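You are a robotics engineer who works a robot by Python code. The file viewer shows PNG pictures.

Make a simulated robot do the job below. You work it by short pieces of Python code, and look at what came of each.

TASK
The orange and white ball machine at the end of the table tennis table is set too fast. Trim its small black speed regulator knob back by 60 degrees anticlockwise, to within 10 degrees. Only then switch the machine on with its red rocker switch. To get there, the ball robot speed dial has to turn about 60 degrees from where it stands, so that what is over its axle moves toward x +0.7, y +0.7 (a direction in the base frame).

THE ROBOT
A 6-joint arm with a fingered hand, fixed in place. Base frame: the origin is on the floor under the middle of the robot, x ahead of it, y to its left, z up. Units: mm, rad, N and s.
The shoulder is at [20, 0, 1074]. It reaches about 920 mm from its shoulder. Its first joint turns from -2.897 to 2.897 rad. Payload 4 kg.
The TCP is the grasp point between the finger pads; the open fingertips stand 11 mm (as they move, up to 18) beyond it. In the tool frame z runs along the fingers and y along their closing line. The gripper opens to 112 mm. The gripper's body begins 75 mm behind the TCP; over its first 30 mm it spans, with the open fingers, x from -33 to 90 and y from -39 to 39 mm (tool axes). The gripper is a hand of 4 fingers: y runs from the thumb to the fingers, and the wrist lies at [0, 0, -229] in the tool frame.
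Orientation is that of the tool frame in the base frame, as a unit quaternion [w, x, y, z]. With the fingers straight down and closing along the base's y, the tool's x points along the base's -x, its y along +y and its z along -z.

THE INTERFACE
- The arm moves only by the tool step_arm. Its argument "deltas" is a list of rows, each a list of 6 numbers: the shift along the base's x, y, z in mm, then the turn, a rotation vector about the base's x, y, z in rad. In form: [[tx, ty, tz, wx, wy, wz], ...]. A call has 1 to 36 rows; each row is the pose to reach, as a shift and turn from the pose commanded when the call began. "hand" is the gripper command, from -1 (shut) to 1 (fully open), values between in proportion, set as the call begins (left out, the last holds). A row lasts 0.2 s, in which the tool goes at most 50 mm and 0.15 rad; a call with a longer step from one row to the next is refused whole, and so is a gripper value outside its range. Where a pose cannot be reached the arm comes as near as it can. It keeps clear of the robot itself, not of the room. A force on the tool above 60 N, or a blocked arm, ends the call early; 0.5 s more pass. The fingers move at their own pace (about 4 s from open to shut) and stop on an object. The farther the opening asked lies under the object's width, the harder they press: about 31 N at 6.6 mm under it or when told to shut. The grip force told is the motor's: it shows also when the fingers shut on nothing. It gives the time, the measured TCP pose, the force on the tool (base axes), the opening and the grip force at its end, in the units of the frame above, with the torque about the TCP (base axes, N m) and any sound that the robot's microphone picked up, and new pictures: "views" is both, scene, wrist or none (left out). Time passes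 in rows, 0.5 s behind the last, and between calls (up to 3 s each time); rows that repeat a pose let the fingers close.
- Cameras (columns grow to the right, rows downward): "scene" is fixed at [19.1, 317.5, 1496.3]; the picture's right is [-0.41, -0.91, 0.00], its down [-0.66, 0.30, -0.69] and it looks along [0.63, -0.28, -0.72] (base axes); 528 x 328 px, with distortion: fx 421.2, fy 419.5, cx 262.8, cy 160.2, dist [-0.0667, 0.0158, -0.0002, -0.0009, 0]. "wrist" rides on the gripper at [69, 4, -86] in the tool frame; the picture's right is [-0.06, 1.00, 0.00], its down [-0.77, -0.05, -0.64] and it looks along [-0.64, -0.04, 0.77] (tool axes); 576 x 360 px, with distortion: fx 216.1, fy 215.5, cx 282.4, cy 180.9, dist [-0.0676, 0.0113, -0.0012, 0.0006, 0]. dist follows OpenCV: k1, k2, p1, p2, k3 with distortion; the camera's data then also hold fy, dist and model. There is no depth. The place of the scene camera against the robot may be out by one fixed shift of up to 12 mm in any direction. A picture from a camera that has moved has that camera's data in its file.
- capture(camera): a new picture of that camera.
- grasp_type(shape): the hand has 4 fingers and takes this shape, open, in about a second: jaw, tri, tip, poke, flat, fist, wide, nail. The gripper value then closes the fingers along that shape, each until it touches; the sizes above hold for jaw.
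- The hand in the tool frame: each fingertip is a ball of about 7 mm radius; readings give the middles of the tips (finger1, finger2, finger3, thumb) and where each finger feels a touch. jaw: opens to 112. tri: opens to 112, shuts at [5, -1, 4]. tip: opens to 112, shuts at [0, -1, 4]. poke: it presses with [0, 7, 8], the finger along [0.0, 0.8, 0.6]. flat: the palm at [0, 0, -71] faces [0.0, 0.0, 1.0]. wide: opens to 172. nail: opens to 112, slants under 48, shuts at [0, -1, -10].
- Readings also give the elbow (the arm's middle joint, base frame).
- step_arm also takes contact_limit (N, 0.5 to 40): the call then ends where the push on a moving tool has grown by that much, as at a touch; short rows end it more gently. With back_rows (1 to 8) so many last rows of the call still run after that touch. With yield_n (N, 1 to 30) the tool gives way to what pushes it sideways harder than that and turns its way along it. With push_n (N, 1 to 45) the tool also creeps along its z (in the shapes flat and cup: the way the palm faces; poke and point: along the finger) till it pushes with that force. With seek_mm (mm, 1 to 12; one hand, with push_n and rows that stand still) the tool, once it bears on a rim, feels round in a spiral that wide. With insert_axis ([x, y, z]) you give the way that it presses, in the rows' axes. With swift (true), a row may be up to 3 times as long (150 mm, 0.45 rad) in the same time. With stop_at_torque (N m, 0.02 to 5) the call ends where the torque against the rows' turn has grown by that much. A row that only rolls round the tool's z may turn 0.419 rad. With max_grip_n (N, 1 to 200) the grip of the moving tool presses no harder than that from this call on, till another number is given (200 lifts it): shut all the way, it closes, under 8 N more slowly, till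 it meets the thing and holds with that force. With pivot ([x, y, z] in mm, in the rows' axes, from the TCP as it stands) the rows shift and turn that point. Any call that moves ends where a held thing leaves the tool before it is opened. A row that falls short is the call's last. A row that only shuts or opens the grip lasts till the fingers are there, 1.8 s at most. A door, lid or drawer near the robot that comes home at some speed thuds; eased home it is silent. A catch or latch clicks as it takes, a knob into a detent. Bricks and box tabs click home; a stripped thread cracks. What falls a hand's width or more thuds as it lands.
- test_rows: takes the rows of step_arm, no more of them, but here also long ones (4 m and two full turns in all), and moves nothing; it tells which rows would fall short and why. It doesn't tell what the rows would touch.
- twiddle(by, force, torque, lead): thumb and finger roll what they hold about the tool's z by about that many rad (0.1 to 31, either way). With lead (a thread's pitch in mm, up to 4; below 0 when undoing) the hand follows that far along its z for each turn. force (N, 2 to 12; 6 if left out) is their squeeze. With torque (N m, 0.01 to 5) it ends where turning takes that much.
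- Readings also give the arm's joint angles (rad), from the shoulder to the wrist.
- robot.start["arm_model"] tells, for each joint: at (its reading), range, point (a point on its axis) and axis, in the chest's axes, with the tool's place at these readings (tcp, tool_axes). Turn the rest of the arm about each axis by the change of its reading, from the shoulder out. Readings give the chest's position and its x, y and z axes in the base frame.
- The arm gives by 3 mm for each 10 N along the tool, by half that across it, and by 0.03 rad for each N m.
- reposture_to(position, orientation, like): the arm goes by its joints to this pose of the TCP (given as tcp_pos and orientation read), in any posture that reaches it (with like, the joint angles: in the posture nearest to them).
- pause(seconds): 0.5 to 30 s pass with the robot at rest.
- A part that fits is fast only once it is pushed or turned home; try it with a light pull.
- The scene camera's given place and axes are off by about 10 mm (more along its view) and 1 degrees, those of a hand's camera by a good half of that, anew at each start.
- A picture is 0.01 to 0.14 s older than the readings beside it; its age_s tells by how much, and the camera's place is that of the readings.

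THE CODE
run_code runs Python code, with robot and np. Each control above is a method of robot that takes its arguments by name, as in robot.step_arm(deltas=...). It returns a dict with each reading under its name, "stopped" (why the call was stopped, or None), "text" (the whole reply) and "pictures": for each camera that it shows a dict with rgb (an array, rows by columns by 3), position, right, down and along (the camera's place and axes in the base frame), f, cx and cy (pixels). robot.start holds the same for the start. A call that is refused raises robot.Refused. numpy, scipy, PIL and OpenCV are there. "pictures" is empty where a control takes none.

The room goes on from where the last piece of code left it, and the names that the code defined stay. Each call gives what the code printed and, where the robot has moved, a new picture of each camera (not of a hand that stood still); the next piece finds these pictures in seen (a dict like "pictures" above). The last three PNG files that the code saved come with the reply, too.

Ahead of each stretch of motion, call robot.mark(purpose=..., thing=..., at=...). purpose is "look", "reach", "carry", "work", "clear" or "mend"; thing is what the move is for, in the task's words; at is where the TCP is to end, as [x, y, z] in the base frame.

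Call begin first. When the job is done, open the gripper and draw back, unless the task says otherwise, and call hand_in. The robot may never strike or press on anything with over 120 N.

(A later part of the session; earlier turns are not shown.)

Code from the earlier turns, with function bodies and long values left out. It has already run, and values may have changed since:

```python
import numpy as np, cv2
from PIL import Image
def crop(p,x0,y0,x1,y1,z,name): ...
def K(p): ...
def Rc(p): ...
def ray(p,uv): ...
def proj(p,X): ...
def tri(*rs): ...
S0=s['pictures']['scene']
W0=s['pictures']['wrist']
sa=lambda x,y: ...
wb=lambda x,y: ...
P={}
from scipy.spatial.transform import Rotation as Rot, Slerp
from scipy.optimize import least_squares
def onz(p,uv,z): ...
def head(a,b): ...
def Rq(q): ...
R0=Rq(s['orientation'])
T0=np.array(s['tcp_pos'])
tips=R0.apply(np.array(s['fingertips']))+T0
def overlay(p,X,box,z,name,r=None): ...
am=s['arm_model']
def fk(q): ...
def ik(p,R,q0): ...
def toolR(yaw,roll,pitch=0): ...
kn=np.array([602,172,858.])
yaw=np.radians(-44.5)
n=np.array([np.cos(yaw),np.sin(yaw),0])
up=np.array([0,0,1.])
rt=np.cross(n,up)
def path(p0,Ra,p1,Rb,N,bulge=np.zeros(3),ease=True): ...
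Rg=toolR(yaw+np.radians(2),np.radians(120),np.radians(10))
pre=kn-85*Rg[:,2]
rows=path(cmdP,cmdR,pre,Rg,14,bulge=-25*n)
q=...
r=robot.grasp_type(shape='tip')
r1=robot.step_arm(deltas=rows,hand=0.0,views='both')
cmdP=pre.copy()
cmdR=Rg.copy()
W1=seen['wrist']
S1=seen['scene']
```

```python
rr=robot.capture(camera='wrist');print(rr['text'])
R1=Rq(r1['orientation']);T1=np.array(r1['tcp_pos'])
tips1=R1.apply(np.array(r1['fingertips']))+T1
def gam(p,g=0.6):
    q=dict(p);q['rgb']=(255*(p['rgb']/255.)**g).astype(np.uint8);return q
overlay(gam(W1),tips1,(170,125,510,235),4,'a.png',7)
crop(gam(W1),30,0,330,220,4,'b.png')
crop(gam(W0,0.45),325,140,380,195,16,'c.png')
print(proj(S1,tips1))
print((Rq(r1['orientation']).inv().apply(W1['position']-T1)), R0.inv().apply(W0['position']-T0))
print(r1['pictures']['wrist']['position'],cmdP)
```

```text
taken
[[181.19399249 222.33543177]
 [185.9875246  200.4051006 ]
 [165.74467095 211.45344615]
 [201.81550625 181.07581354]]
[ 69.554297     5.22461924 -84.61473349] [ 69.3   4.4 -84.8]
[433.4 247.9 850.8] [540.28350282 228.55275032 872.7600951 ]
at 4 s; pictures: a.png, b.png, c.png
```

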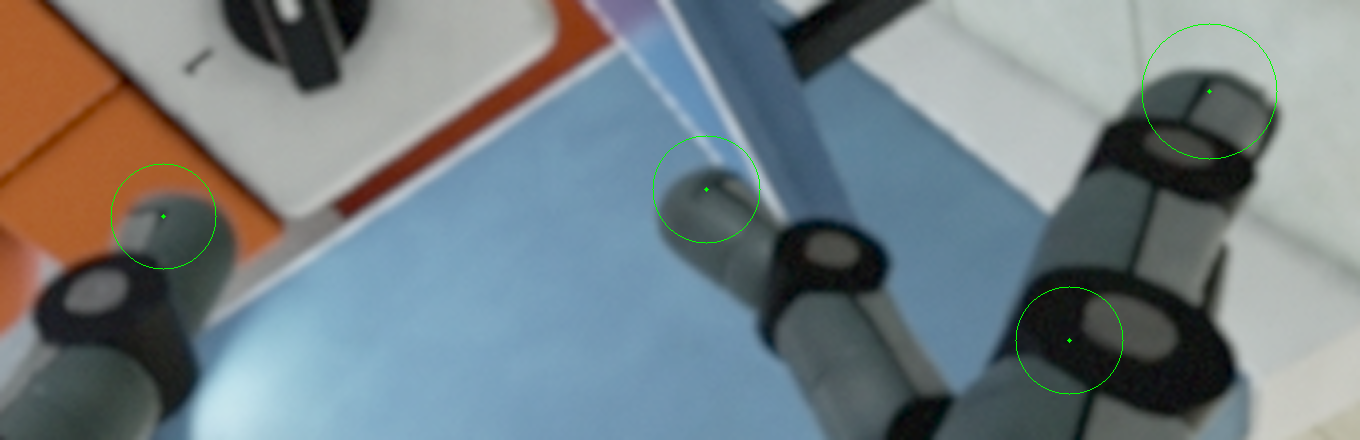

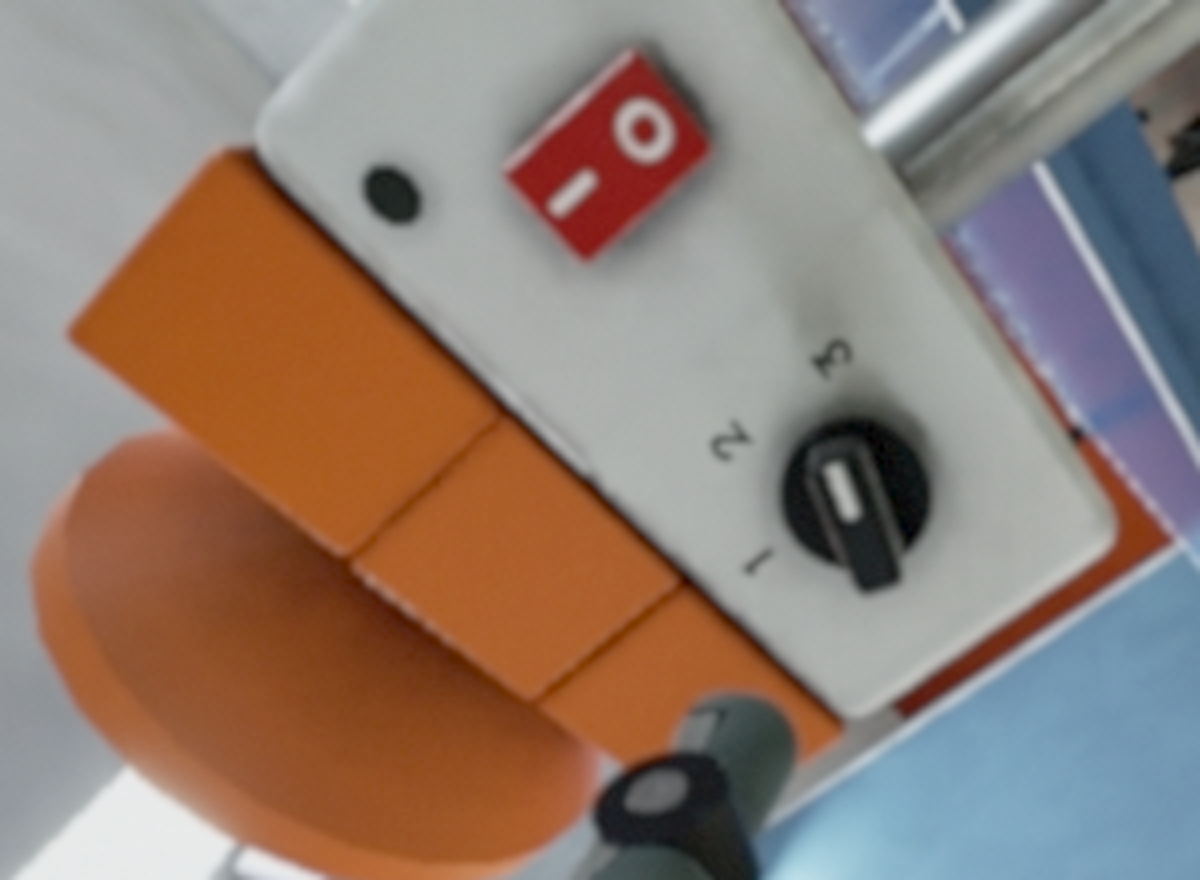

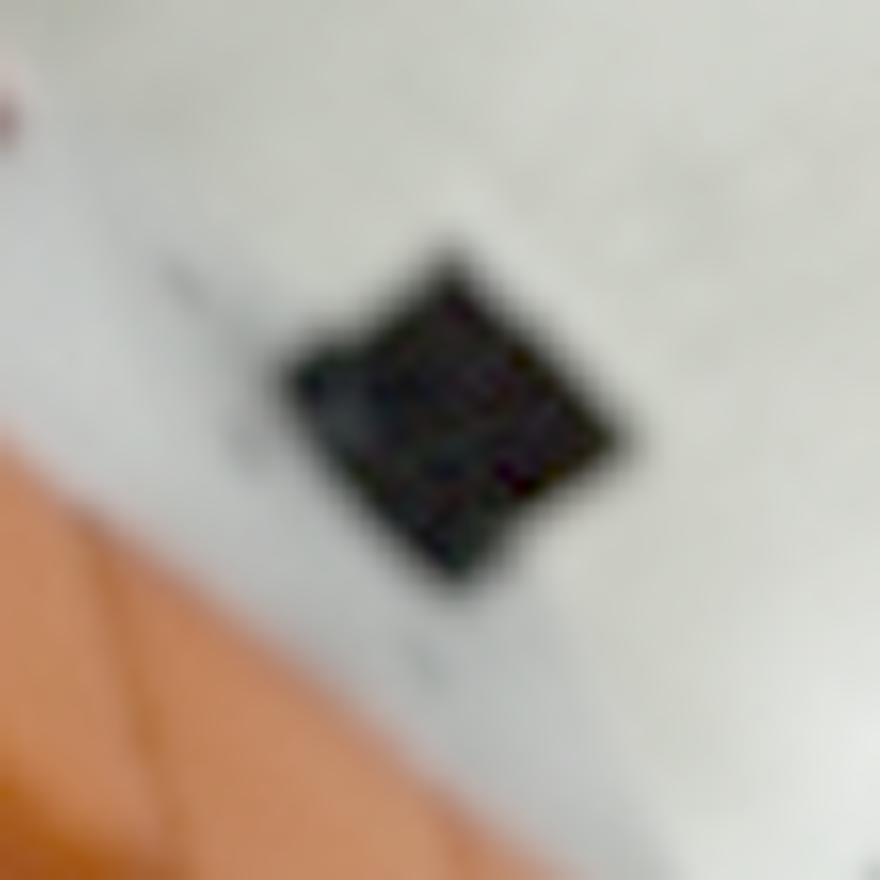

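```python
def cr(x0,y0,z): return lambda x,y:(x0+(x+.5)/z-.5,y0+(y+.5)/z-.5)
w1k=cr(195,70,10);w1r=cr(105,0,9);s1c=cr(160,135,9);w1f=cr(170,125,4);w1b=cr(30,0,4);w0k=cr(325,140,16);w0f=cr(130,110,3);s0f=cr(230,70,8)
cams={'W0':W0,'W1':W1,'S':S0}
obs=[ # name, cam, uv, sigma
('one','W1',w1k(243,705),.4),('two','W1',w1k(175,405),.4),('three','W1',w1k(432,192),.4),('lamp','W1',w1r(208,438),.3),
('one','S',s1c(481,192),.4),('two','S',s1c(580,260),.4),('three','S',s1c(590,344),.4),('lamp','S',s1c(858,291),.3),
('one','W0',w0k(425,665),.7),('two','W0',w0k(250,440),.7),('three','W0',w0k(185,285),.7),('lamp','W0',wb(355,336),.4),
('s1l','W1',w1b(503,416),.7),('s1t','W1',w1b(349,562),.7),('s2l','W1',w1b(683,582),.7),('s2t','W1',w1b(535,703),.7),('oct','W1',w1b(66,333),1),('oll','W1',w1b(845,728),1),
('s1l','S',sa(505,365),.6),('s1t','S',sa(500,218),.6),('s2l','S',sa(325,320),.6),('s2t','S',sa(318,175),.6),('oct','S',s1c(957,92),.7),('oll','S',sa(130,275),.8),
('s1l','W0',wb(495,505),.7),('s1t','W0',wb(530,665),.7),('s2l','W0',wb(650,630),.7),('s2t','W0',wb(700,795),.7),('oct','W0',wb(298,505),1),('oll','W0',wb(790,740),1),
('I','W1',w1r(614,435),.3),('O','W1',w1r(776,294),.3),('I','S',s1c(768,376),.4),('O','S',s1c(769,417),.5),
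('ptr','W1',w1k(456,530),.3),('ptr','S',s1c(468,371),.7),
]
tips0=tips
known=[(tips1[3],'W1',w1f(176,250),1.5),(tips1[1],'W1',w1f(712,222),1.5),(tips1[0],'W1',w1f(1205,135),2.5),
(tips0[3],'W0',w0f(115,238),2.5),(tips0[0],'W0',w0f(840,107),2.5),
(tips0[0],'S',s0f(243,587),1.),(tips0[1],'S',s0f(197,525),1.),(tips0[2],'S',s0f(156,463),1.),(tips0[3],'S',s0f(790,345),1.),(tips1[3],'S',s1c(354,470),1.)]
onface=['one','two','three']
def corr(p,d):
    q=dict(p);R=Rc(p);q['position']=p['position']+R@d[:3];R=R@Rot.from_rotvec(d[3:]).as_matrix()
    q['right'],q['down'],q['along']=R.T;return q
def BA(obs,known,verbose=True):
    names=sorted({o[0] for o in obs})
    X0=[tri(*[ray(cams[o[1]],o[2]) for o in obs if o[0]==k])[0] for k in names]
    cn=[c for c in cams if c!='S']
    def un(x):
        cc={c:corr(cams[c],x[:6]+x[12+6*i:18+6*i]) for i,c in enumerate(cn)};cc['S']=corr(cams['S'],x[6:12])
        return cc,dict(zip(names,x[12+6*len(cn):].reshape(-1,3)))
    def f(x):
        cc,X=un(x);res=[]
        for k,c,uv,sg in obs: res+=list((proj(cc[c],X[k])[0]-uv)/sg)
        for Xk,c,uv,sg in known: res+=list((proj(cc[c],Xk)[0]-uv)/sg)
        res+=list(x[:3]/4)+list(x[3:6]/.007)+list(x[6:9]/10)+list(x[9:12]/.014)
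        res+=list(x[12:12+6*len(cn)]/np.tile([.3,.3,.3,.001,.001,.001],len(cn)))
        return np.array(res)
    r=least_squares(f,np.r_[np.zeros(12+6*len(cn)),np.ravel(X0)],x_scale='jac',loss='soft_l1',f_scale=2)
    cc,X=un(r.x);sd=np.sqrt(np.diag(np.linalg.inv(r.jac.T@r.jac)))
    if verbose:
        print('wrist',r.x[:6].round(3),'scene',r.x[6:12].round(3),'rms',np.sqrt(np.mean(r.fun**2)).round(2))
        for i,k in enumerate(names): print(k,X[k].round(1),'rt/up/n',np.round([X[k]@rt,X[k][2],X[k]@n],1),sd[12+6*len(cn)+3*i:][:3].round(1))
        print('known res',r.fun[2*len(obs):2*len(obs)+2*len(known)].round(1))
    return cc,X,r.x
cc,X,xs=BA(obs,known)
print();_=BA(obs,[])
```

```text
wrist [-9.180e-01 -4.548e+00 -3.464e+00  0.000e+00  1.000e-03  8.000e-03] scene [ 7.403e+00 -2.204e+00  3.134e+00  1.500e-02  0.000e+00  1.000e-03] rms 0.67
I [539.5 112.7 888.3] rt/up/n [-458.5  888.3  305.8] [1.2 1.  0.7]
O [540.8 112.  872.8] rt/up/n [-458.9  872.8  307.3] [1.3 1.2 0.7]
lamp [532.3  94.1 913.5] rt/up/n [-440.2  913.5  313.7] [1.  0.7 0.8]
oct [519.8  77.4 977. ] rt/up/n [-419.5  977.   316.5] [1.1 1.  1.2]
oll [629.6 188.7 929.5] rt/up/n [-575.9  929.5  316.8] [1.8 1.  1.2]
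one [593.9 156.2 913.4] rt/up/n [-527.7  913.4  314.1] [1.3 0.7 0.8]
ptr [570.6 168.1 883.3] rt/up/n [-519.8  883.3  289.2] [1.8 0.9 0.7]
s1l [559.  117.6 930.6] rt/up/n [-475.7  930.6  316.3] [1.1 0.9 0.9]
s1t [558.4 117.1 977.8] rt/up/n [-474.9  977.8  316.2] [1.  0.8 1. ]
s2l [592.3 150.8 930.7] rt/up/n [-522.7  930.7  316.8] [1.4 0.9 1. ]
s2t [591.4 150.2 978.2] rt/up/n [-521.6  978.2  316.5] [1.1 0.9 1. ]
three [578.  140.1 872.7] rt/up/n [-505.   872.7  314. ] [1.4 0.8 0.6]
two [577.9 140.4 899.5] rt/up/n [-505.2  899.5  313.7] [1.2 0.7 0.7]
known res [ 0.6  0.4 -1.   0.2 -1.4 -0.3  0.1  0.5  0.1 -0.6  0.   0.3  0.9 -0.
  1.2  0.3 -0.8 -0.2 -1.4  1.8]

wrist [ 2.753e+00 -1.141e+00 -2.649e+00  0.000e+00  1.000e-03  3.000e-03] scene [-1.980e+00 -6.731e+00 -2.746e+00  1.100e-02  7.000e-03 -1.000e-03] rms 0.59
I [542.9 115.7 888.2] rt/up/n [-463.1  888.2  306.1] [3.5 2.7 1.5]
O [544.2 114.9 872.6] rt/up/n [-463.4  872.6  307.6] [3.5 2.8 1.4]
lamp [535.6  97.1 914. ] rt/up/n [-444.7  914.   313.9] [3.4 2.6 1.6]
oct [522.9  80.6 978.3] rt/up/n [-424.   978.3  316.4] [3.5 2.7 2.1]
oll [633.8 192.9 929.4] rt/up/n [-581.8  929.4  316.9] [3.9 3.  1.8]
one [597.9 160.  913.4] rt/up/n [-533.2  913.4  314.3] [3.6 2.8 1.5]
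ptr [574.5 171.8 882.9] rt/up/n [-525.2  882.9  289.4] [3.7 2.8 1.4]
s1l [562.7 121.  931.1] rt/up/n [-480.6  931.1  316.5] [3.5 2.7 1.7]
s1t [561.9 120.8 978.8] rt/up/n [-480.   978.8  316.2] [3.5 2.8 1.8]
s2l [596.3 154.6 930.9] rt/up/n [-528.2  930.9  317. ] [3.6 2.8 1.7]
s2t [595.3 154.2 978.9] rt/up/n [-527.2  978.9  316.5] [3.5 2.8 1.7]
three [581.8 143.4 872.3] rt/up/n [-510.1  872.3  314.5] [3.6 2.7 1.3]
two [581.7 143.9 899.4] rt/up/n [-510.4  899.4  314.1] [3.5 2.7 1.5]
known res []
at 4 s; pictures: none, as the robot has not moved
```

```python
def F(a,z,d): return a*rt+z*up+d*n
def onn(p,uv,d):
    o,v=ray(p,uv);X=o+v*(d-o@n)/(v@n);return np.array([X@rt,X[2]])
def rect(p,a0,z0,d,half=40,sc=10,g=.6):
    N=int(2*half*sc);a=a0+(np.arange(N)-N/2)/sc;z=z0-(np.arange(N)-N/2)/sc
    A,Z=np.meshgrid(a,z);Xs=A.reshape(-1,1)*rt+Z.reshape(-1,1)*up+d*n
    uv=proj(p,Xs).reshape(N,N,2).astype(np.float32)
    im=cv2.remap(gam(p,g)['rgb'],uv[...,0],uv[...,1],cv2.INTER_CUBIC)
    for i in range(0,N,10*sc):
        for j in range(0,N,10*sc): cv2.circle(im,(i,j),1,(0,255,0),-1)
    cv2.drawMarker(im,(N//2,N//2),(255,0,0),cv2.MARKER_CROSS,20,1)
    return im
Image.fromarray(np.hstack([rect(cc['W1'],-528.2,886.2,314),rect(cc['W1'],-528.2,886.2,289.2)])).save('a.png')
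Image.fromarray(rect(cc['W1'],-458.7,880.5,306.5,30)).save('b.png')
a=onn(cc['W1'],w1k(432,462),289.2);b=onn(cc['W1'],w1k(481,598),289.2);print(a,b,np.degrees(np.arctan2(*(a-b))))
def bladepts(ang,L=15,w=4.5,d=(289.2,308)):
    u=np.sin(ang)*rt+np.cos(ang)*up;v=np.cross(n,u)
    return np.array([F(-528.2,886.2,dd)+i*L*u+j*w*v for dd in d for i in(-1,1) for j in(-1,1)])
disc=np.array([F(-528.2+16*np.sin(t),886.2+16*np.cos(t),dd) for t in np.linspace(0,6.28,24) for dd in(314,308)])
overlay(gam(cc['W0'],.45),np.vstack([bladepts(np.radians(120))[:4],disc]),(325,140,380,195),16,'c.png')
```

```text
[-514.944417    881.34407627] [-524.93585307  885.2264401 ] 111.23459075116564
at 4 s; pictures: a.png, b.png, c.png
```

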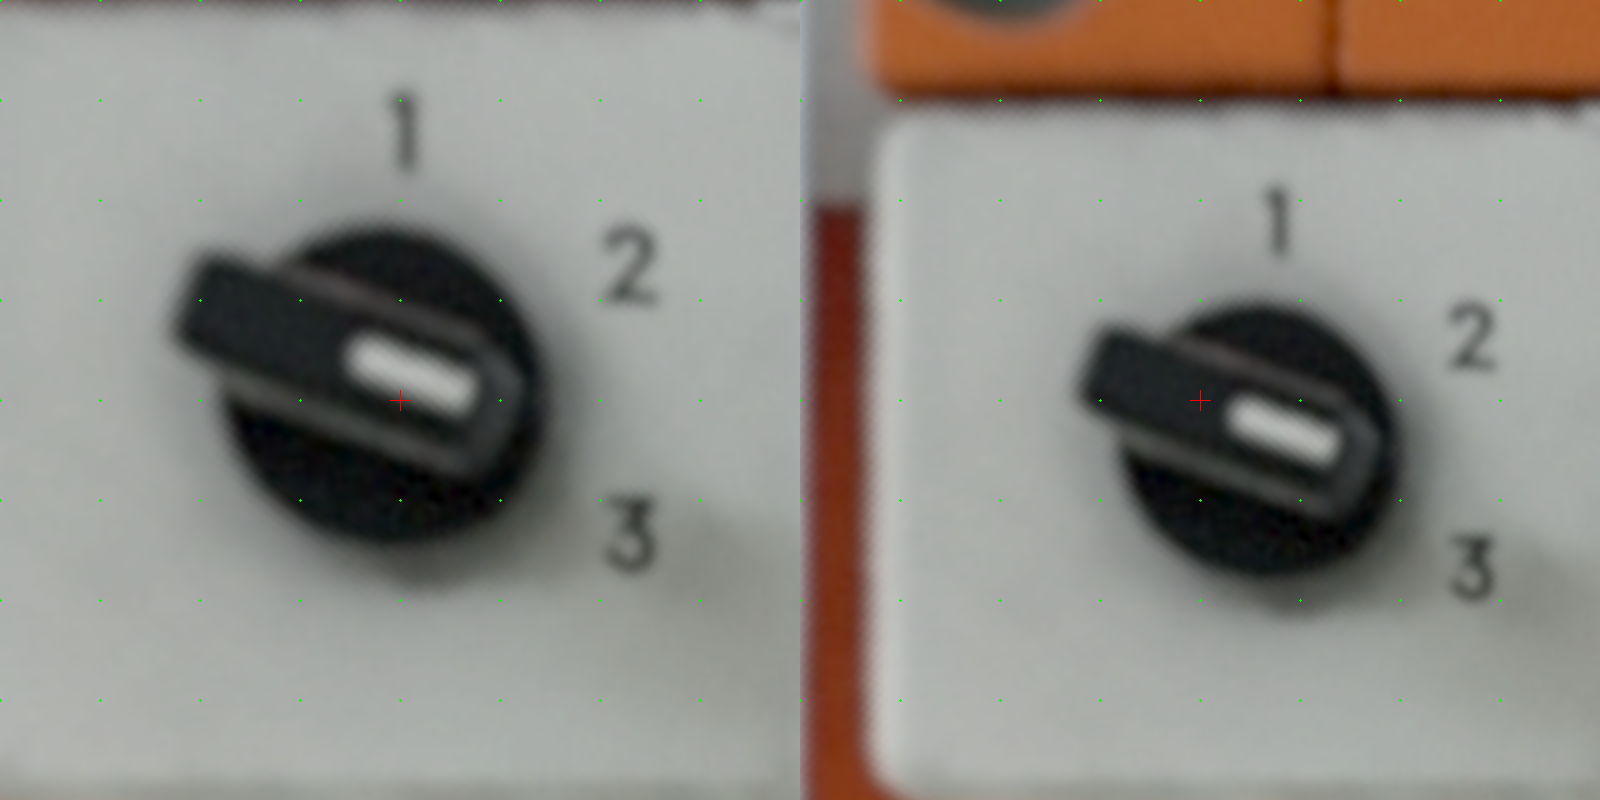

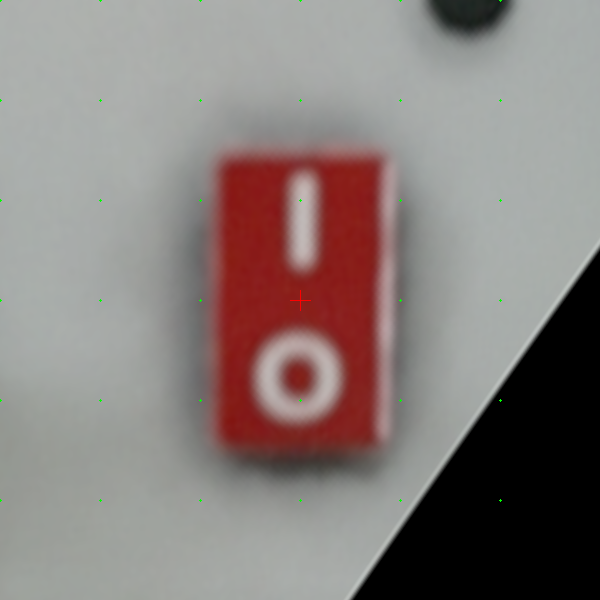

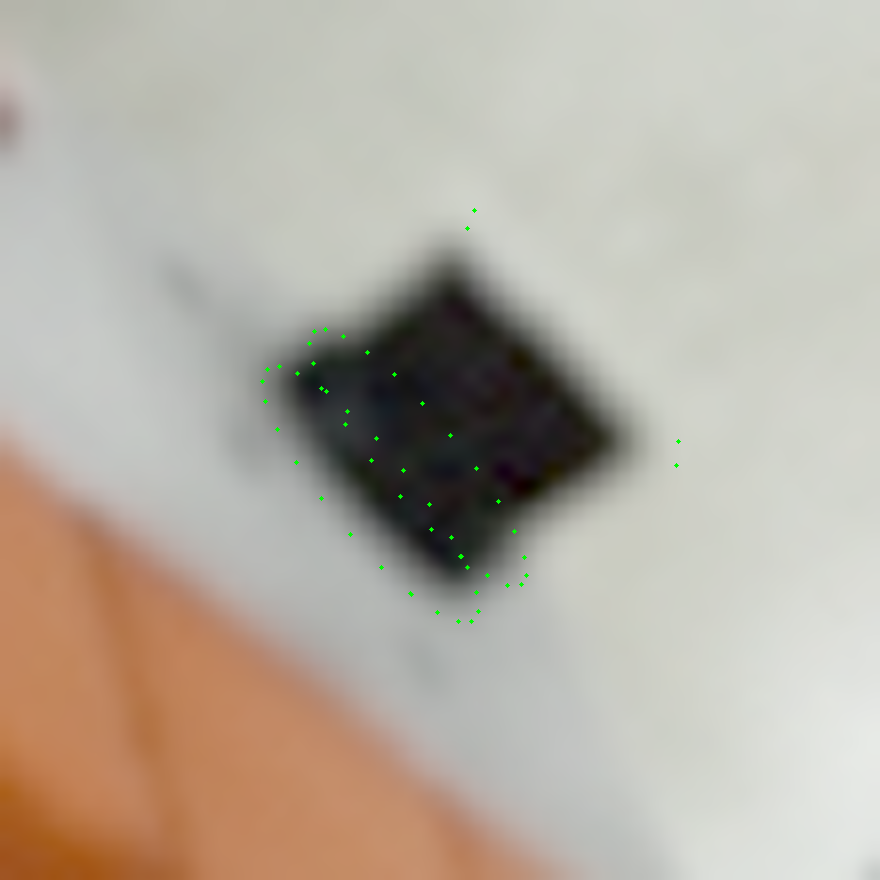

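```python
ka,kz=-528.2,886.2
mid=np.array([0,-1.2,3.6])
qq=r1['joint angles']
for pitch,dy in((7,2),(8,2),(8,3),(9,3)):
    R=toolR(yaw+np.radians(dy),np.radians(111),np.radians(pitch))
    for d in (272,298):
        q,e=ik(F(ka,kz,d)-R@mid,R,qq);print(pitch,dy,d,q.round(3),round(e,1))
Rk=toolR(yaw+np.radians(3),np.radians(111),np.radians(9))
p2=F(ka,kz,272)-Rk@mid
rows=path(cmdP,cmdR,p2,Rk,5)
t=robot.test_rows(deltas=rows);print(t['text'])
if 'every row is in reach' in t['text']:
    robot.mark(purpose='reach',thing='speed regulator knob',at=[float(v) for v in F(ka,kz,298)-Rk@mid])
    r2=robot.step_arm(deltas=rows,hand=-0.45,views='both');print(r2['text'])
    cmdP=p2.copy();cmdR=Rk.copy();print(cmdP)
```

```text
7 2 272 [-0.892  1.35   0.     1.449  1.466  0.099 -1.536] 3.1
7 2 298 [-0.842  1.359  0.     1.427  1.461  0.054 -1.556] 0.0
8 2 272 [-0.892  1.346  0.     1.447  1.461  0.106 -1.542] 0.0
8 2 298 [-0.84   1.345  0.     1.439  1.444  0.059 -1.556] 0.0
8 3 272 [-0.893  1.339  0.     1.472  1.453  0.088 -1.525] 0.0
8 3 298 [-0.84   1.339  0.     1.465  1.437  0.04  -1.54 ] 0.0
9 3 272 [-0.891  1.326  0.     1.484  1.436  0.093 -1.526] 0.0
9 3 298 [-0.839  1.326  0.     1.476  1.42   0.045 -1.541] 0.0
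every row is in reach
fingertips at the last pose, as now bent (base frame): [[554.0, 212.0, 805.0], [569.0, 199.0, 854.0], [579.0, 237.0, 818.0], [559.0, 173.0, 921.0]]
time: 5.5
tcp_pos: [562.7, 188.8, 886.9]
orientation: [0.37, -0.18, 0.739, -0.534]
contact_force: [0.1, 0.6, 0.3]
moment: [0.04, -0.02, -0.02]
finger_gap: 30.8
grasp_force: 0.1
shape: tip
fingertips: [[19.3, 80.9, -6.2], [-0.4, 21.4, 5.7], [-19.9, 80.5, -6.1], [0.1, -23.6, 2.8]]
joint angles: [-0.892, 1.325, 0.0, 1.478, 1.436, 0.096, -1.532]
elbow: [262.8, 297.1, 1132.6]
joints allow a turn about the tool's z of: [4.538, -1.396]
chest position: [0.7, 0.6, 1073.9]
chest axes: [[1.0, 0.0, 0.0], [0.0, 1.0, 0.0], [0.0, 0.0, 1.0]]
[561.71504759 188.88583911 885.65666027]
at 5 s; pictures: scene, wrist
```

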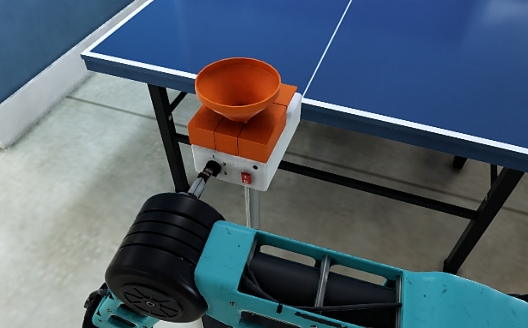

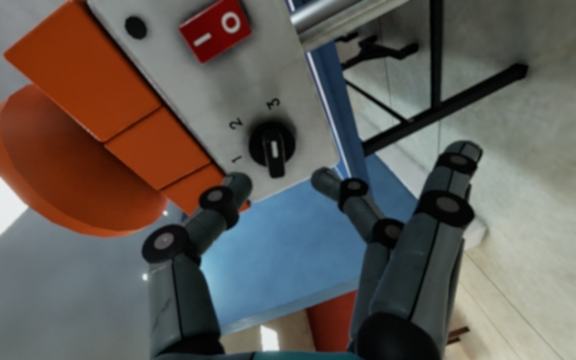

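```python
W2=seen['wrist'];S2=seen['scene'];cams['W2']=W2
print(W2['position'],r2['pictures']['wrist']['position'])
c2=corr(W2,xs[:6])
def blob(p,uv,r,dark=True,ch=None):
    g=p['rgb'].astype(float);g=g.mean(2) if ch is None else g[...,ch]
    uv=np.array(uv,float)
    for it in range(5):
        yy,xx=np.mgrid[:g.shape[0],:g.shape[1]];m=(xx-uv[0])**2+(yy-uv[1])**2<r*r
        v=g[m];v=-v if dark else v
        b=np.percentile(v,25);w=np.clip(v-b-.35*(v.max()-b),0,.4*(v.max()-b))
        uv=np.array([(xx[m]*w).sum(),(yy[m]*w).sum()])/w.sum()
    return uv
o2=[]
for k,r_,dk,ch in(('one',8,1,None),('two',9,1,None),('three',8,1,None),('lamp',17,1,None),('I',12,0,1),('O',13,0,1),('ptr',11,0,None)):
    u0=proj(c2,X[k])[0];u=blob(W2,u0,r_,dk,ch);print(k,u0.round(1),u.round(1));o2.append((k,'W2',tuple(u),.5))
R2=Rq(r2['orientation']);T2=np.array(r2['tcp_pos']);tips2=R2.apply(np.array(r2['fingertips']))+T2
overlay(gam(c2),tips2[[1,3]],(200,85,380,225),6,'a.png',7)
cc,X,xs=BA(obs+o2,known)
Image.fromarray(np.hstack([rect(cc['W2'],ka,kz,314),rect(cc['W2'],ka,kz,X['ptr']@n)])).save('b.png')
print([(np.round([t@rt,t[2],t@n],1)) for t in tips2])
```

```text
[453.8 202.2 871.2] [453.8 202.2 871.2]
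one [236.8 158.7] [236.1 158.7]
two [236.6 123.6] [235.8 123.1]
three [274.1 103.2] [272.1 102.8]
lamp [139.1  27. ] [135.7  27.2]
I [204.7  39.4] [202.   39.1]
O [233.3  23.2] [230.3  22. ]
ptr [275.  149.1] [274.3 148.9]
wrist [-1.400e-01 -4.462e+00 -3.436e+00  1.000e-03 -2.000e-03  6.000e-03] scene [ 7.418e+00 -1.093e+00  3.253e+00  1.600e-02  0.000e+00 -2.000e-03] rms 0.69
I [539.4 112.4 888.6] rt/up/n [-458.2  888.6  306. ] [1.2 0.9 0.6]
O [541.  111.1 873.2] rt/up/n [-458.4  873.2  308. ] [1.3 1.  0.6]
lamp [532.   93.9 914.1] rt/up/n [-439.9  914.1  313.6] [1.  0.7 0.7]
oct [519.3  77.4 977.5] rt/up/n [-419.2  977.5  316.1] [1.1 0.9 1.1]
oll [629.2 188.5 929.6] rt/up/n [-575.5  929.6  316.7] [1.8 1.  1.1]
one [593.6 156.3 913.4] rt/up/n [-527.5  913.4  313.9] [1.2 0.6 0.7]
ptr [569.9 168.3 883.2] rt/up/n [-519.5  883.2  288.5] [1.4 0.7 0.6]
s1l [558.7 117.4 930.9] rt/up/n [-475.4  930.9  316.2] [1.1 0.8 0.8]
s1t [557.9 117.1 978.2] rt/up/n [-474.6  978.2  315.8] [1.  0.8 0.9]
s2l [592.  150.7 931. ] rt/up/n [-522.4  931.   316.6] [1.3 0.9 0.9]
s2t [591.  150.2 978.4] rt/up/n [-521.3  978.4  316.3] [1.1 0.8 0.9]
three [577.9 139.8 873. ] rt/up/n [-504.7  873.   314.2] [1.3 0.7 0.6]
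two [577.7 140.3 899.5] rt/up/n [-505.   899.5  313.7] [1.2 0.6 0.6]
known res [ 0.6  0.3 -1.1  0.3 -1.4 -0.2 -0.2  0.4 -0.2 -0.6 -0.   0.2  0.9 -0.1
  1.2  0.3 -0.8  0.1 -1.6  1.7]
[array([-539.1,  806.4,  249.5]), array([-537.2,  866.4,  271.1]), array([-575.6,  820.7,  250. ]), array([-520.8,  908.2,  275.6])]
at 5 s; pictures: a.png, b.png
```

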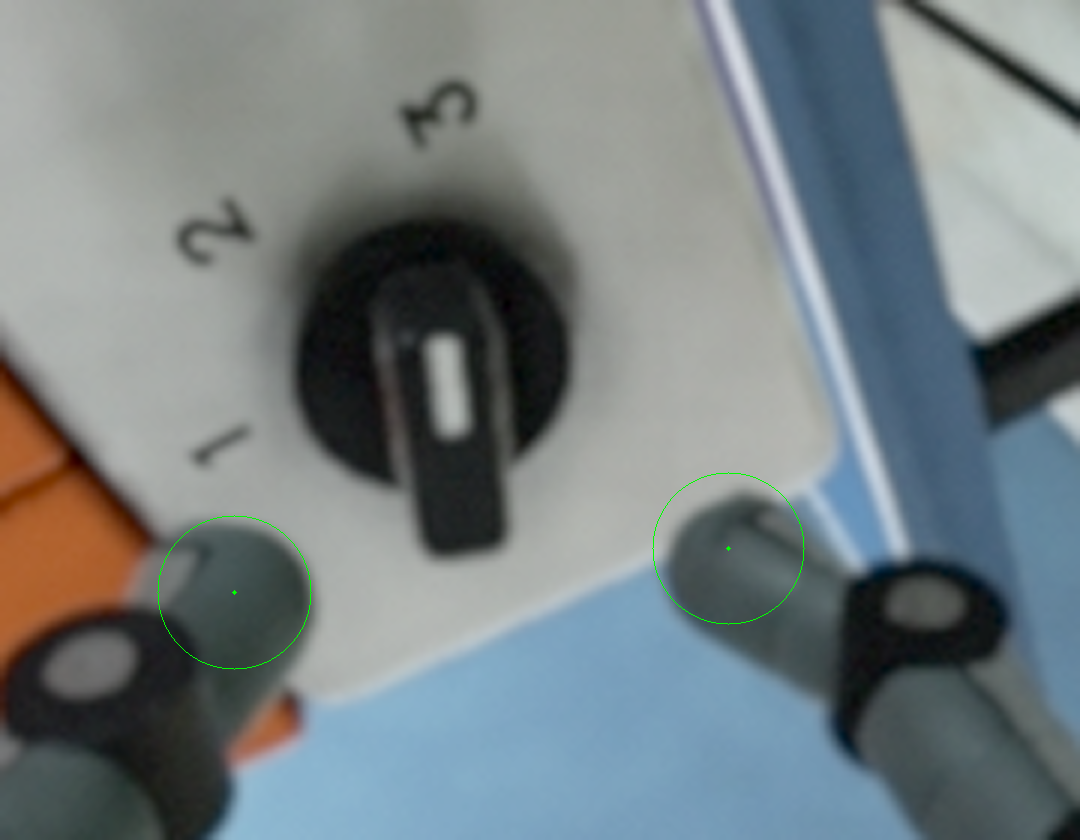

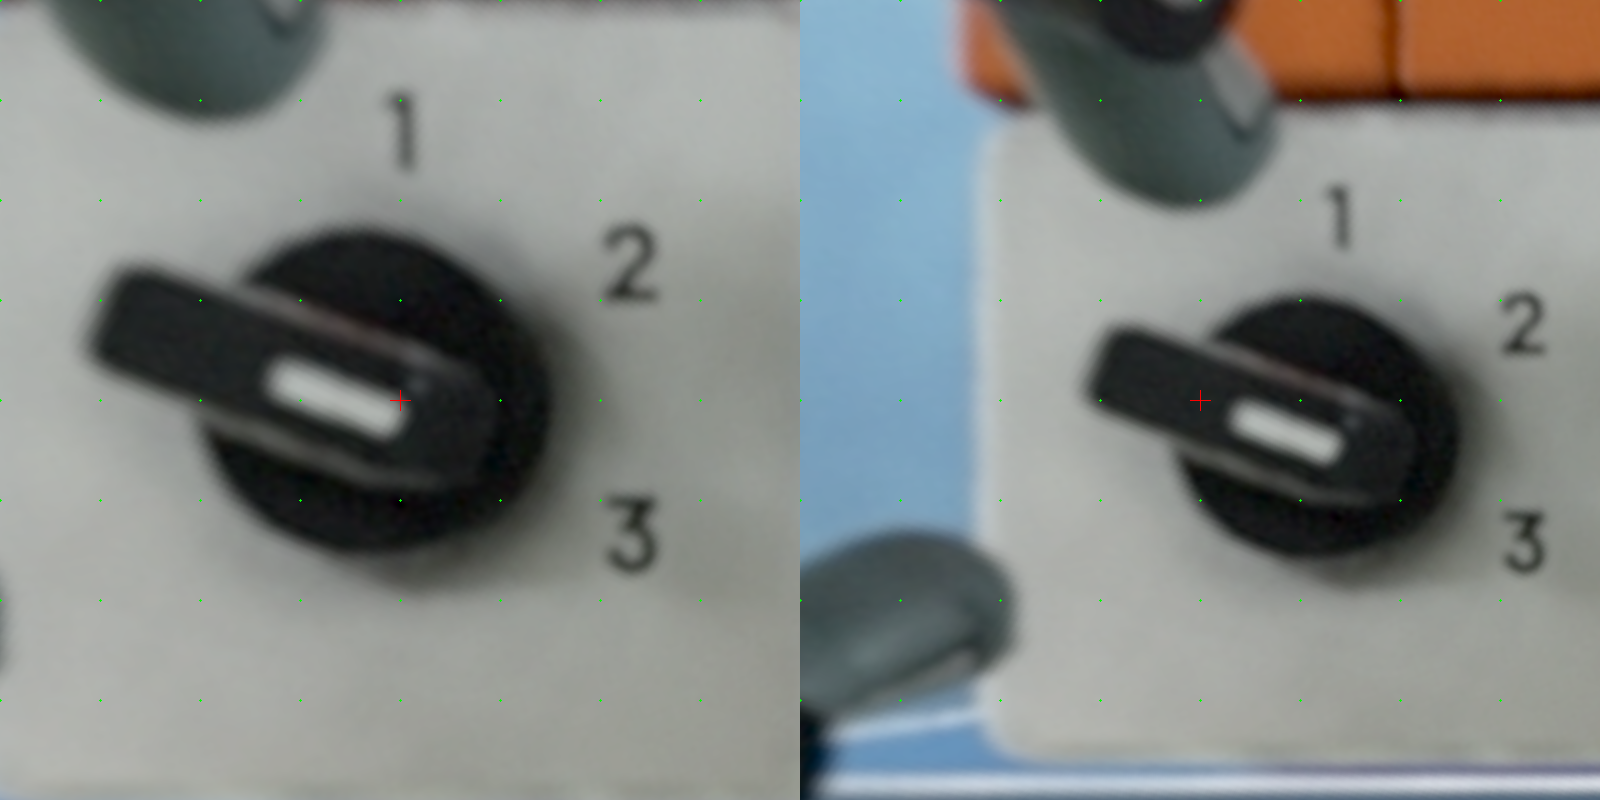

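```python
def ptr_angle(p,d=288.5,a0=-528.,z0=886.2):
    im=rect(p,a0,z0,d,half=20,g=1).astype(float)[...,2]
    im=cv2.medianBlur(im.astype(np.uint8),5)
    nn,lab,st,ce=cv2.connectedComponentsWithStats((im>70).astype(np.uint8))
    out=[]
    for i in range(1,nn):
        x,y,w,h,A=st[i]
        if x>0 and y>0 and x+w<400 and y+h<400 and 1500<A<7000:
            yy,xx=np.nonzero(lab==i);c=np.cov(xx,-yy);ev,V=np.linalg.eigh(c);v=V[:,1]
            cen=np.array([xx.mean()-200,200-yy.mean()])/10
            if v@cen<0:v=-v
            out.append((round(np.degrees(np.arctan2(v[0],v[1])),1),cen.round(1),round(np.degrees(np.arctan2(*cen)),1),A))
    return out
print(ptr_angle(cc['W1']),ptr_angle(cc['W2']))
mid=np.array([0,-1.0,4.0])
p3=F(-527.3,885.6,297)-Rk@mid
rows=path(cmdP,cmdR,p3,Rk,4)
r3=robot.step_arm(deltas=rows,contact_limit=6,views='wrist');print(r3['text'])
def rtn(v): v=np.array(v);return np.round([v@rt,v[2],v@n],2)
def tipsof(r): return Rq(r['orientation']).apply(np.array(r['fingertips']))+r['tcp_pos']
print([rtn(t) for t in tipsof(r3)[[1,3]]])
if r3['stopped'] is None:
    cmdP=p3.copy()
    r4=robot.step_arm(deltas=[[0]*6],hand=-1,views='wrist');print(r4['text'])
    print([rtn(t) for t in tipsof(r4)[[1,3]]],rtn(r4['contact_force']),cmdP)
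    print(ptr_angle(corr(r4['pictures']['wrist'],xs[:6])))
    crop(gam(r4['pictures']['wrist']),200,100,380,240,6,'a.png')
```

```text
[(np.float64(109.9), array([ 8.5, -3. ]), np.float64(109.3), np.int32(3135))] [(np.float64(109.7), array([ 8.3, -3.2]), np.float64(111.1), np.int32(2847))]
time: 6.9
tcp_pos: [580.1, 171.1, 884.3]
orientation: [0.369, -0.181, 0.738, -0.535]
contact_force: [-0.3, 0.5, 0.3]
moment: [0.0, -0.02, -0.01]
finger_gap: 30.8
grasp_force: 0.1
shape: tip
fingertips: [[19.7, 80.7, -4.3], [-0.4, 21.4, 5.7], [-18.9, 81.5, -5.1], [0.1, -23.6, 2.8]]
touch: [-, -, -, [0.2, -19.5, 8.8]]
joint angles: [-0.841, 1.33, 0.0, 1.471, 1.421, 0.049, -1.543]
elbow: [275.4, 288.0, 1129.7]
joints allow a turn about the tool's z of: [4.538, -1.396]
chest position: [0.6, 0.6, 1073.9]
chest axes: [[1.0, 0.0, 0.0], [0.0, 1.0, 0.0], [0.0, 0.0, 1.0]]
[array([-536.73,  863.8 ,  295.98]), array([-520.48,  905.62,  300.43])]
time: 8.8
tcp_pos: [580.4, 171.0, 883.8]
orientation: [0.37, -0.18, 0.737, -0.536]
contact_force: [1.3, 0.4, 0.5]
mean force: [0.15, 0.49, -0.02]
moment: [-0.14, -0.17, -0.08]
finger_gap: 13.4
grasp_force: 31.3
shape: tip
fingertips: [[18.6, 79.2, -4.8], [-0.3, 6.7, 4.1], [-17.9, 78.9, -5.3], [0.6, -17.3, 1.0]]
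touch: [-, [-0.7, 2.7, 3.4], -, [-1.0, -19.6, 10.5]]
joint angles: [-0.841, 1.335, 0.0, 1.464, 1.426, 0.049, -1.545]
elbow: [279.1, 286.4, 1130.0]
joints allow a turn about the tool's z of: [4.538, -1.396]
chest position: [0.7, 0.6, 1073.9]
chest axes: [[1.0, 0.0, -0.0001], [0.0, 1.0, 0.0], [0.0001, 0.0, 1.0]]
[array([-531.59,  877.1 ,  297.1 ]), array([-522.22,  899.41,  297.85])] [-1.2   0.5   0.65] [578.59398031 170.90993224 885.30365136]
[(np.float64(110.5), array([ 9.7, -2.7]), np.float64(105.3), np.int32(2666))]
at 9 s; pictures: scene, wrist, a.png
```

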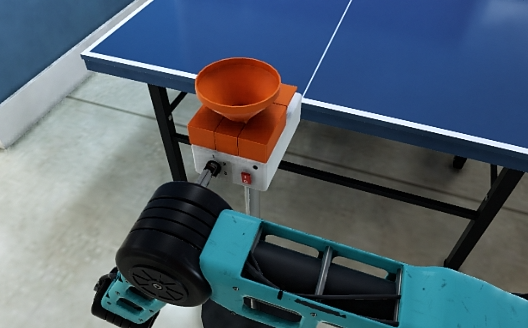

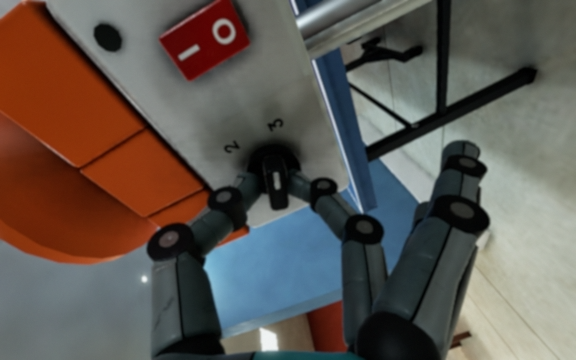

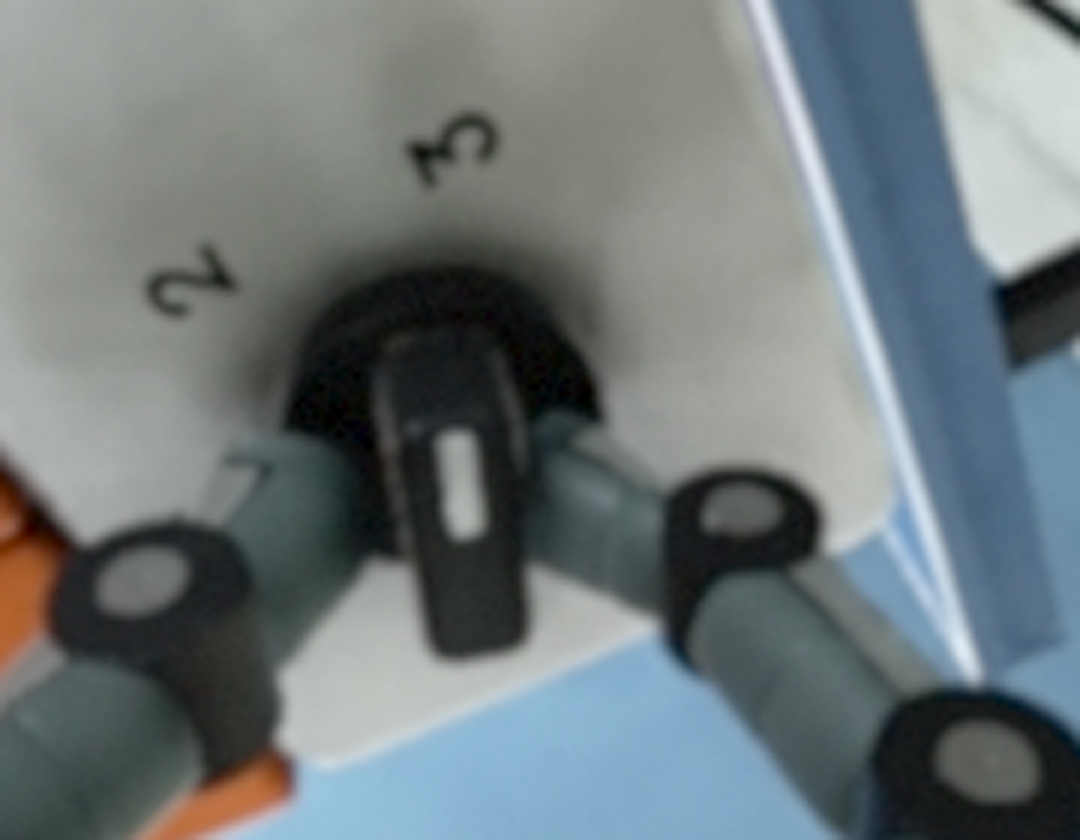

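```python
robot.mark(purpose='work',thing='speed regulator knob',at=[float(v) for v in cmdP])
piv=cmdR@np.array([0,-3.0,5.0])
Rn=Rot.from_rotvec(-np.radians(60)*cmdR[:,2]).as_matrix()@cmdR
rows=path(cmdP,cmdR,cmdP,Rn,10)
r5=robot.step_arm(deltas=rows,pivot=[float(v) for v in piv],stop_at_torque=0.6,views='wrist');print(r5['text'])
if r5['stopped'] is None:
    cmdP=cmdP+piv-Rn@cmdR.T@piv;cmdR=Rn
print([rtn(t) for t in tipsof(r5)[[1,3]]],rtn(r5['contact_force']),rtn(r5['moment']),cmdP)
c5=corr(r5['pictures']['wrist'],xs[:6])
print(ptr_angle(c5))
crop(gam(c5),200,100,380,240,6,'a.png')
Image.fromarray(np.hstack([rect(c5,ka,kz,314),rect(c5,ka,kz,288.5)])).save('b.png')
```

```text
time: 11.2
tcp_pos: [577.1, 167.7, 885.3]
orientation: [-0.053, 0.526, -0.549, 0.648]
contact_force: [3.2, -0.5, -4.0]
moment: [-0.04, 0.02, 0.06]
finger_gap: 12.7
grasp_force: 30.9
shape: tip
fingertips: [[18.7, 66.0, 2.8], [-0.5, 4.6, 2.7], [-18.4, 64.9, 2.9], [-0.3, -18.3, 1.5]]
touch: [-, [0.3, 2.4, 2.8], -, [-0.7, -20.2, 10.5]]
joint angles: [-0.84, 1.325, 0.0, 1.497, 1.421, 0.042, -2.567]
elbow: [277.6, 284.7, 1132.8]
joints allow a turn about the tool's z of: [5.585, -0.349]
chest position: [0.8, 0.6, 1073.9]
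chest axes: [[1.0, 0.0, -0.0002], [0.0, 1.0, 0.0], [0.0002, 0.0, 1.0]]
[array([-521.7 ,  881.04,  296.27]), array([-536.05,  898.91,  297.12])] [-1.89 -4.    2.63] [ 0.01  0.06 -0.04] [576.68557878 168.64208134 885.76717685]
[(np.float64(48.1), array([5.8, 5.9]), np.float64(44.5), np.int32(2422))]
at 11 s; pictures: scene, wrist, a.png, b.png
```

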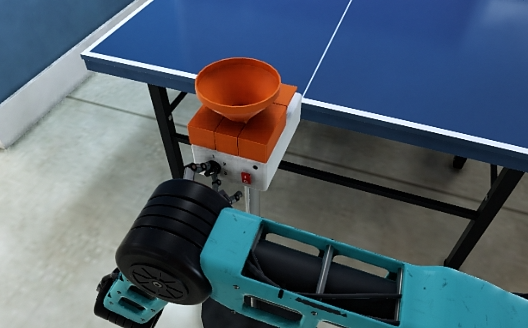

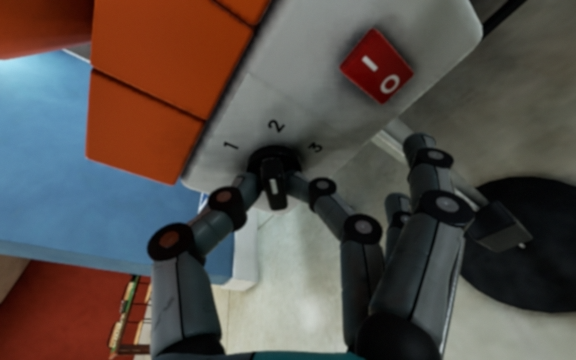

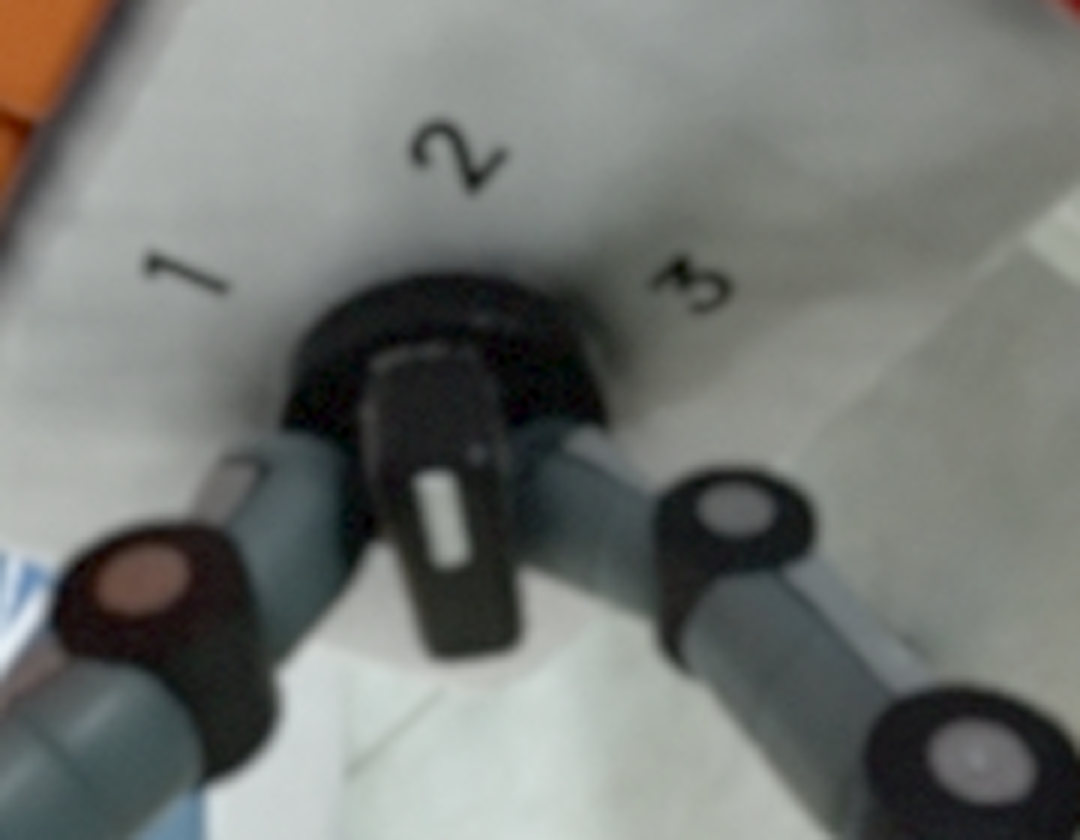

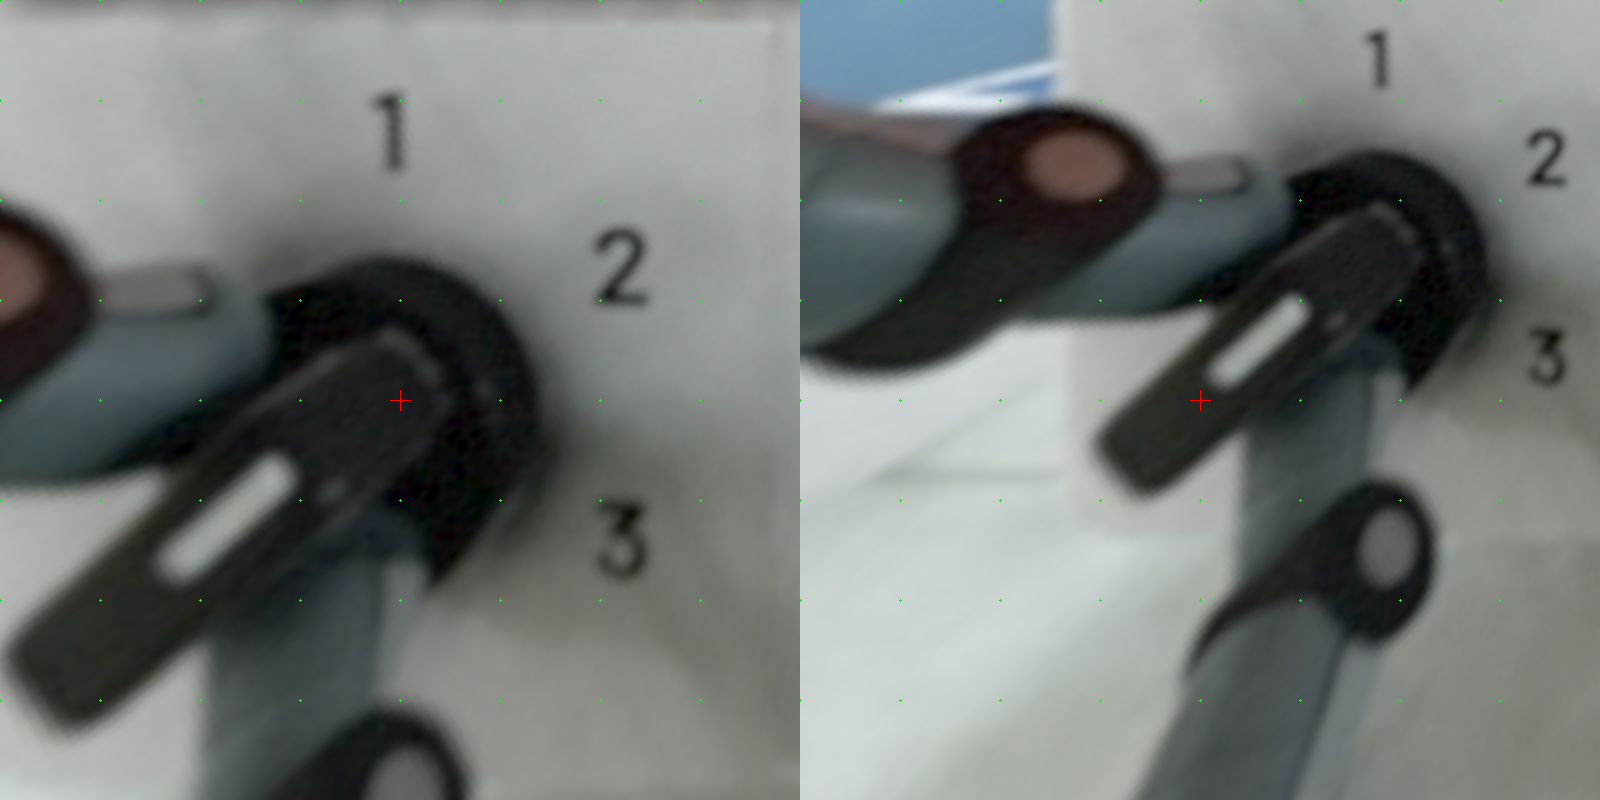

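```python
Rp=toolR(yaw+np.radians(8),np.radians(51),np.radians(5))
p6=F(-458.2,890,250)
def bez(p0,c,p1,Ra,Rb,N):
    rv=Rot.from_matrix(Rb@Ra.T).as_rotvec();rows=[]
    for i in range(1,N+1):
        t=i/N;t=.5*t+.5*(3*t*t-2*t**3)
        p=(1-t)**3*p0+3*t*(1-t)**2*c[0]+3*t*t*(1-t)*c[1]+t**3*p1
        rows.append(list(map(float,np.r_[p-p0,rv*t*t])))
    return rows
rows=[[0.]*6]+bez(cmdP,[cmdP-35*n,cmdP-50*n+10*rt],p6,cmdR,Rp,8)
for r in rows: print(rtn(cmdP+r[:3]))
t=robot.test_rows(deltas=rows);print(t['text'])
if 'every row is in reach' in t['text']:
    robot.mark(purpose='clear',thing='speed regulator knob',at=[float(v) for v in p6])
    r=robot.step_arm(deltas=rows[:1],hand=-0.3);print(r['text'])
    if r['finger_gap']>30:
        r6=robot.step_arm(deltas=rows[1:],views='wrist');print(r6['text'])
        if r6['stopped'] is None:
            cmdP=p6.copy();cmdR=Rp.copy()
            c6=corr(r6['pictures']['wrist'],xs[:6]);print(ptr_angle(c6))
            Image.fromarray(np.hstack([rect(c6,ka,kz,314),rect(c6,ka,kz,288.5)])).save('b.png')
            robot.mark(purpose='reach',thing='red rocker switch',at=[float(v) for v in F(-458.2,890,295)])
            r7=robot.grasp_type(shape='poke');print(r7['text'])
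```

```text
[-524.49  885.77  293.12]
[-524.26  885.77  284.72]
[-522.95  885.8   274.28]
[-519.4   885.94  264.07]
[-512.45  886.3   255.85]
[-501.48  886.95  250.63]
[-487.08  887.91  248.5 ]
[-471.42  889.02  248.73]
[-458.2  890.   250. ]
every row is in reach
fingertips at the last pose, as now bent (base frame): [[466.0, 106.0, 852.0], [500.0, 147.0, 887.0], [481.0, 131.0, 828.0], [509.0, 159.0, 905.0]]
time: 13.4
tcp_pos: [577.1, 167.7, 885.3]
orientation: [-0.055, 0.525, -0.55, 0.648]
contact_force: [-0.2, 0.3, -0.7]
mean force: [-0.77, 0.06, -1.17]
moment: [0.02, -0.01, -0.04]
finger_gap: 43.1
grasp_force: 0.1
shape: tip
fingertips: [[18.8, 83.5, -7.3], [0.5, 25.7, 4.1], [-19.1, 84.2, -8.8], [0.5, -30.9, 2.6]]
joint angles: [-0.84, 1.325, 0.0, 1.496, 1.421, 0.042, -2.566]
elbow: [277.6, 284.7, 1132.8]
joints allow a turn about the tool's z of: [5.585, -0.349]
chest position: [0.6, 0.6, 1073.9]
chest axes: [[1.0, 0.0, 0.0], [0.0, 1.0, 0.0], [0.0, 0.0, 1.0]]
time: 15.5
tcp_pos: [498.5, 153.3, 892.0]
orientation: [-0.087, 0.538, -0.513, 0.663]
contact_force: [-0.7, -0.4, 0.4]
moment: [-0.01, 0.01, -0.02]
finger_gap: 39.1
grasp_force: 0.0
shape: tip
fingertips: [[19.2, 82.1, -6.7], [0.5, 25.7, 4.1], [-19.0, 83.1, -6.9], [-1.1, -28.1, 2.9]]
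joint angles: [-0.962, 1.279, 0.0, 1.927, 1.463, 0.017, -2.182]
elbow: [238.1, 311.8, 1149.7]
joints allow a turn about the tool's z of: [0.0, 0.0]
chest position: [0.6, 0.6, 1073.9]
chest axes: [[1.0, 0.0, 0.0], [0.0, 1.0, 0.0], [0.0, 0.0, 1.0]]
[]
time: 17.1
tcp_pos: [498.6, 153.3, 891.8]
orientation: [-0.086, 0.536, -0.516, 0.663]
contact_force: [0.3, 0.0, 0.7]
moment: [-0.01, -0.04, 0.01]
finger_gap: 0.0
grasp_force: 0.0
shape: poke
fingertips: [[19.1, 6.3, -26.7], [-0.3, 11.3, -24.8], [-19.3, 8.9, -27.3], [0.6, -0.1, 4.4]]
joint angles: [-0.962, 1.279, 0.0, 1.923, 1.463, 0.019, -2.185]
elbow: [238.1, 311.8, 1149.7]
chest position: [0.6, 0.6, 1073.9]
chest axes: [[1.0, 0.0, 0.0], [0.0, 1.0, 0.0], [0.0, 0.0, 1.0]]
at 17 s; pictures: scene, wrist, b.png
```

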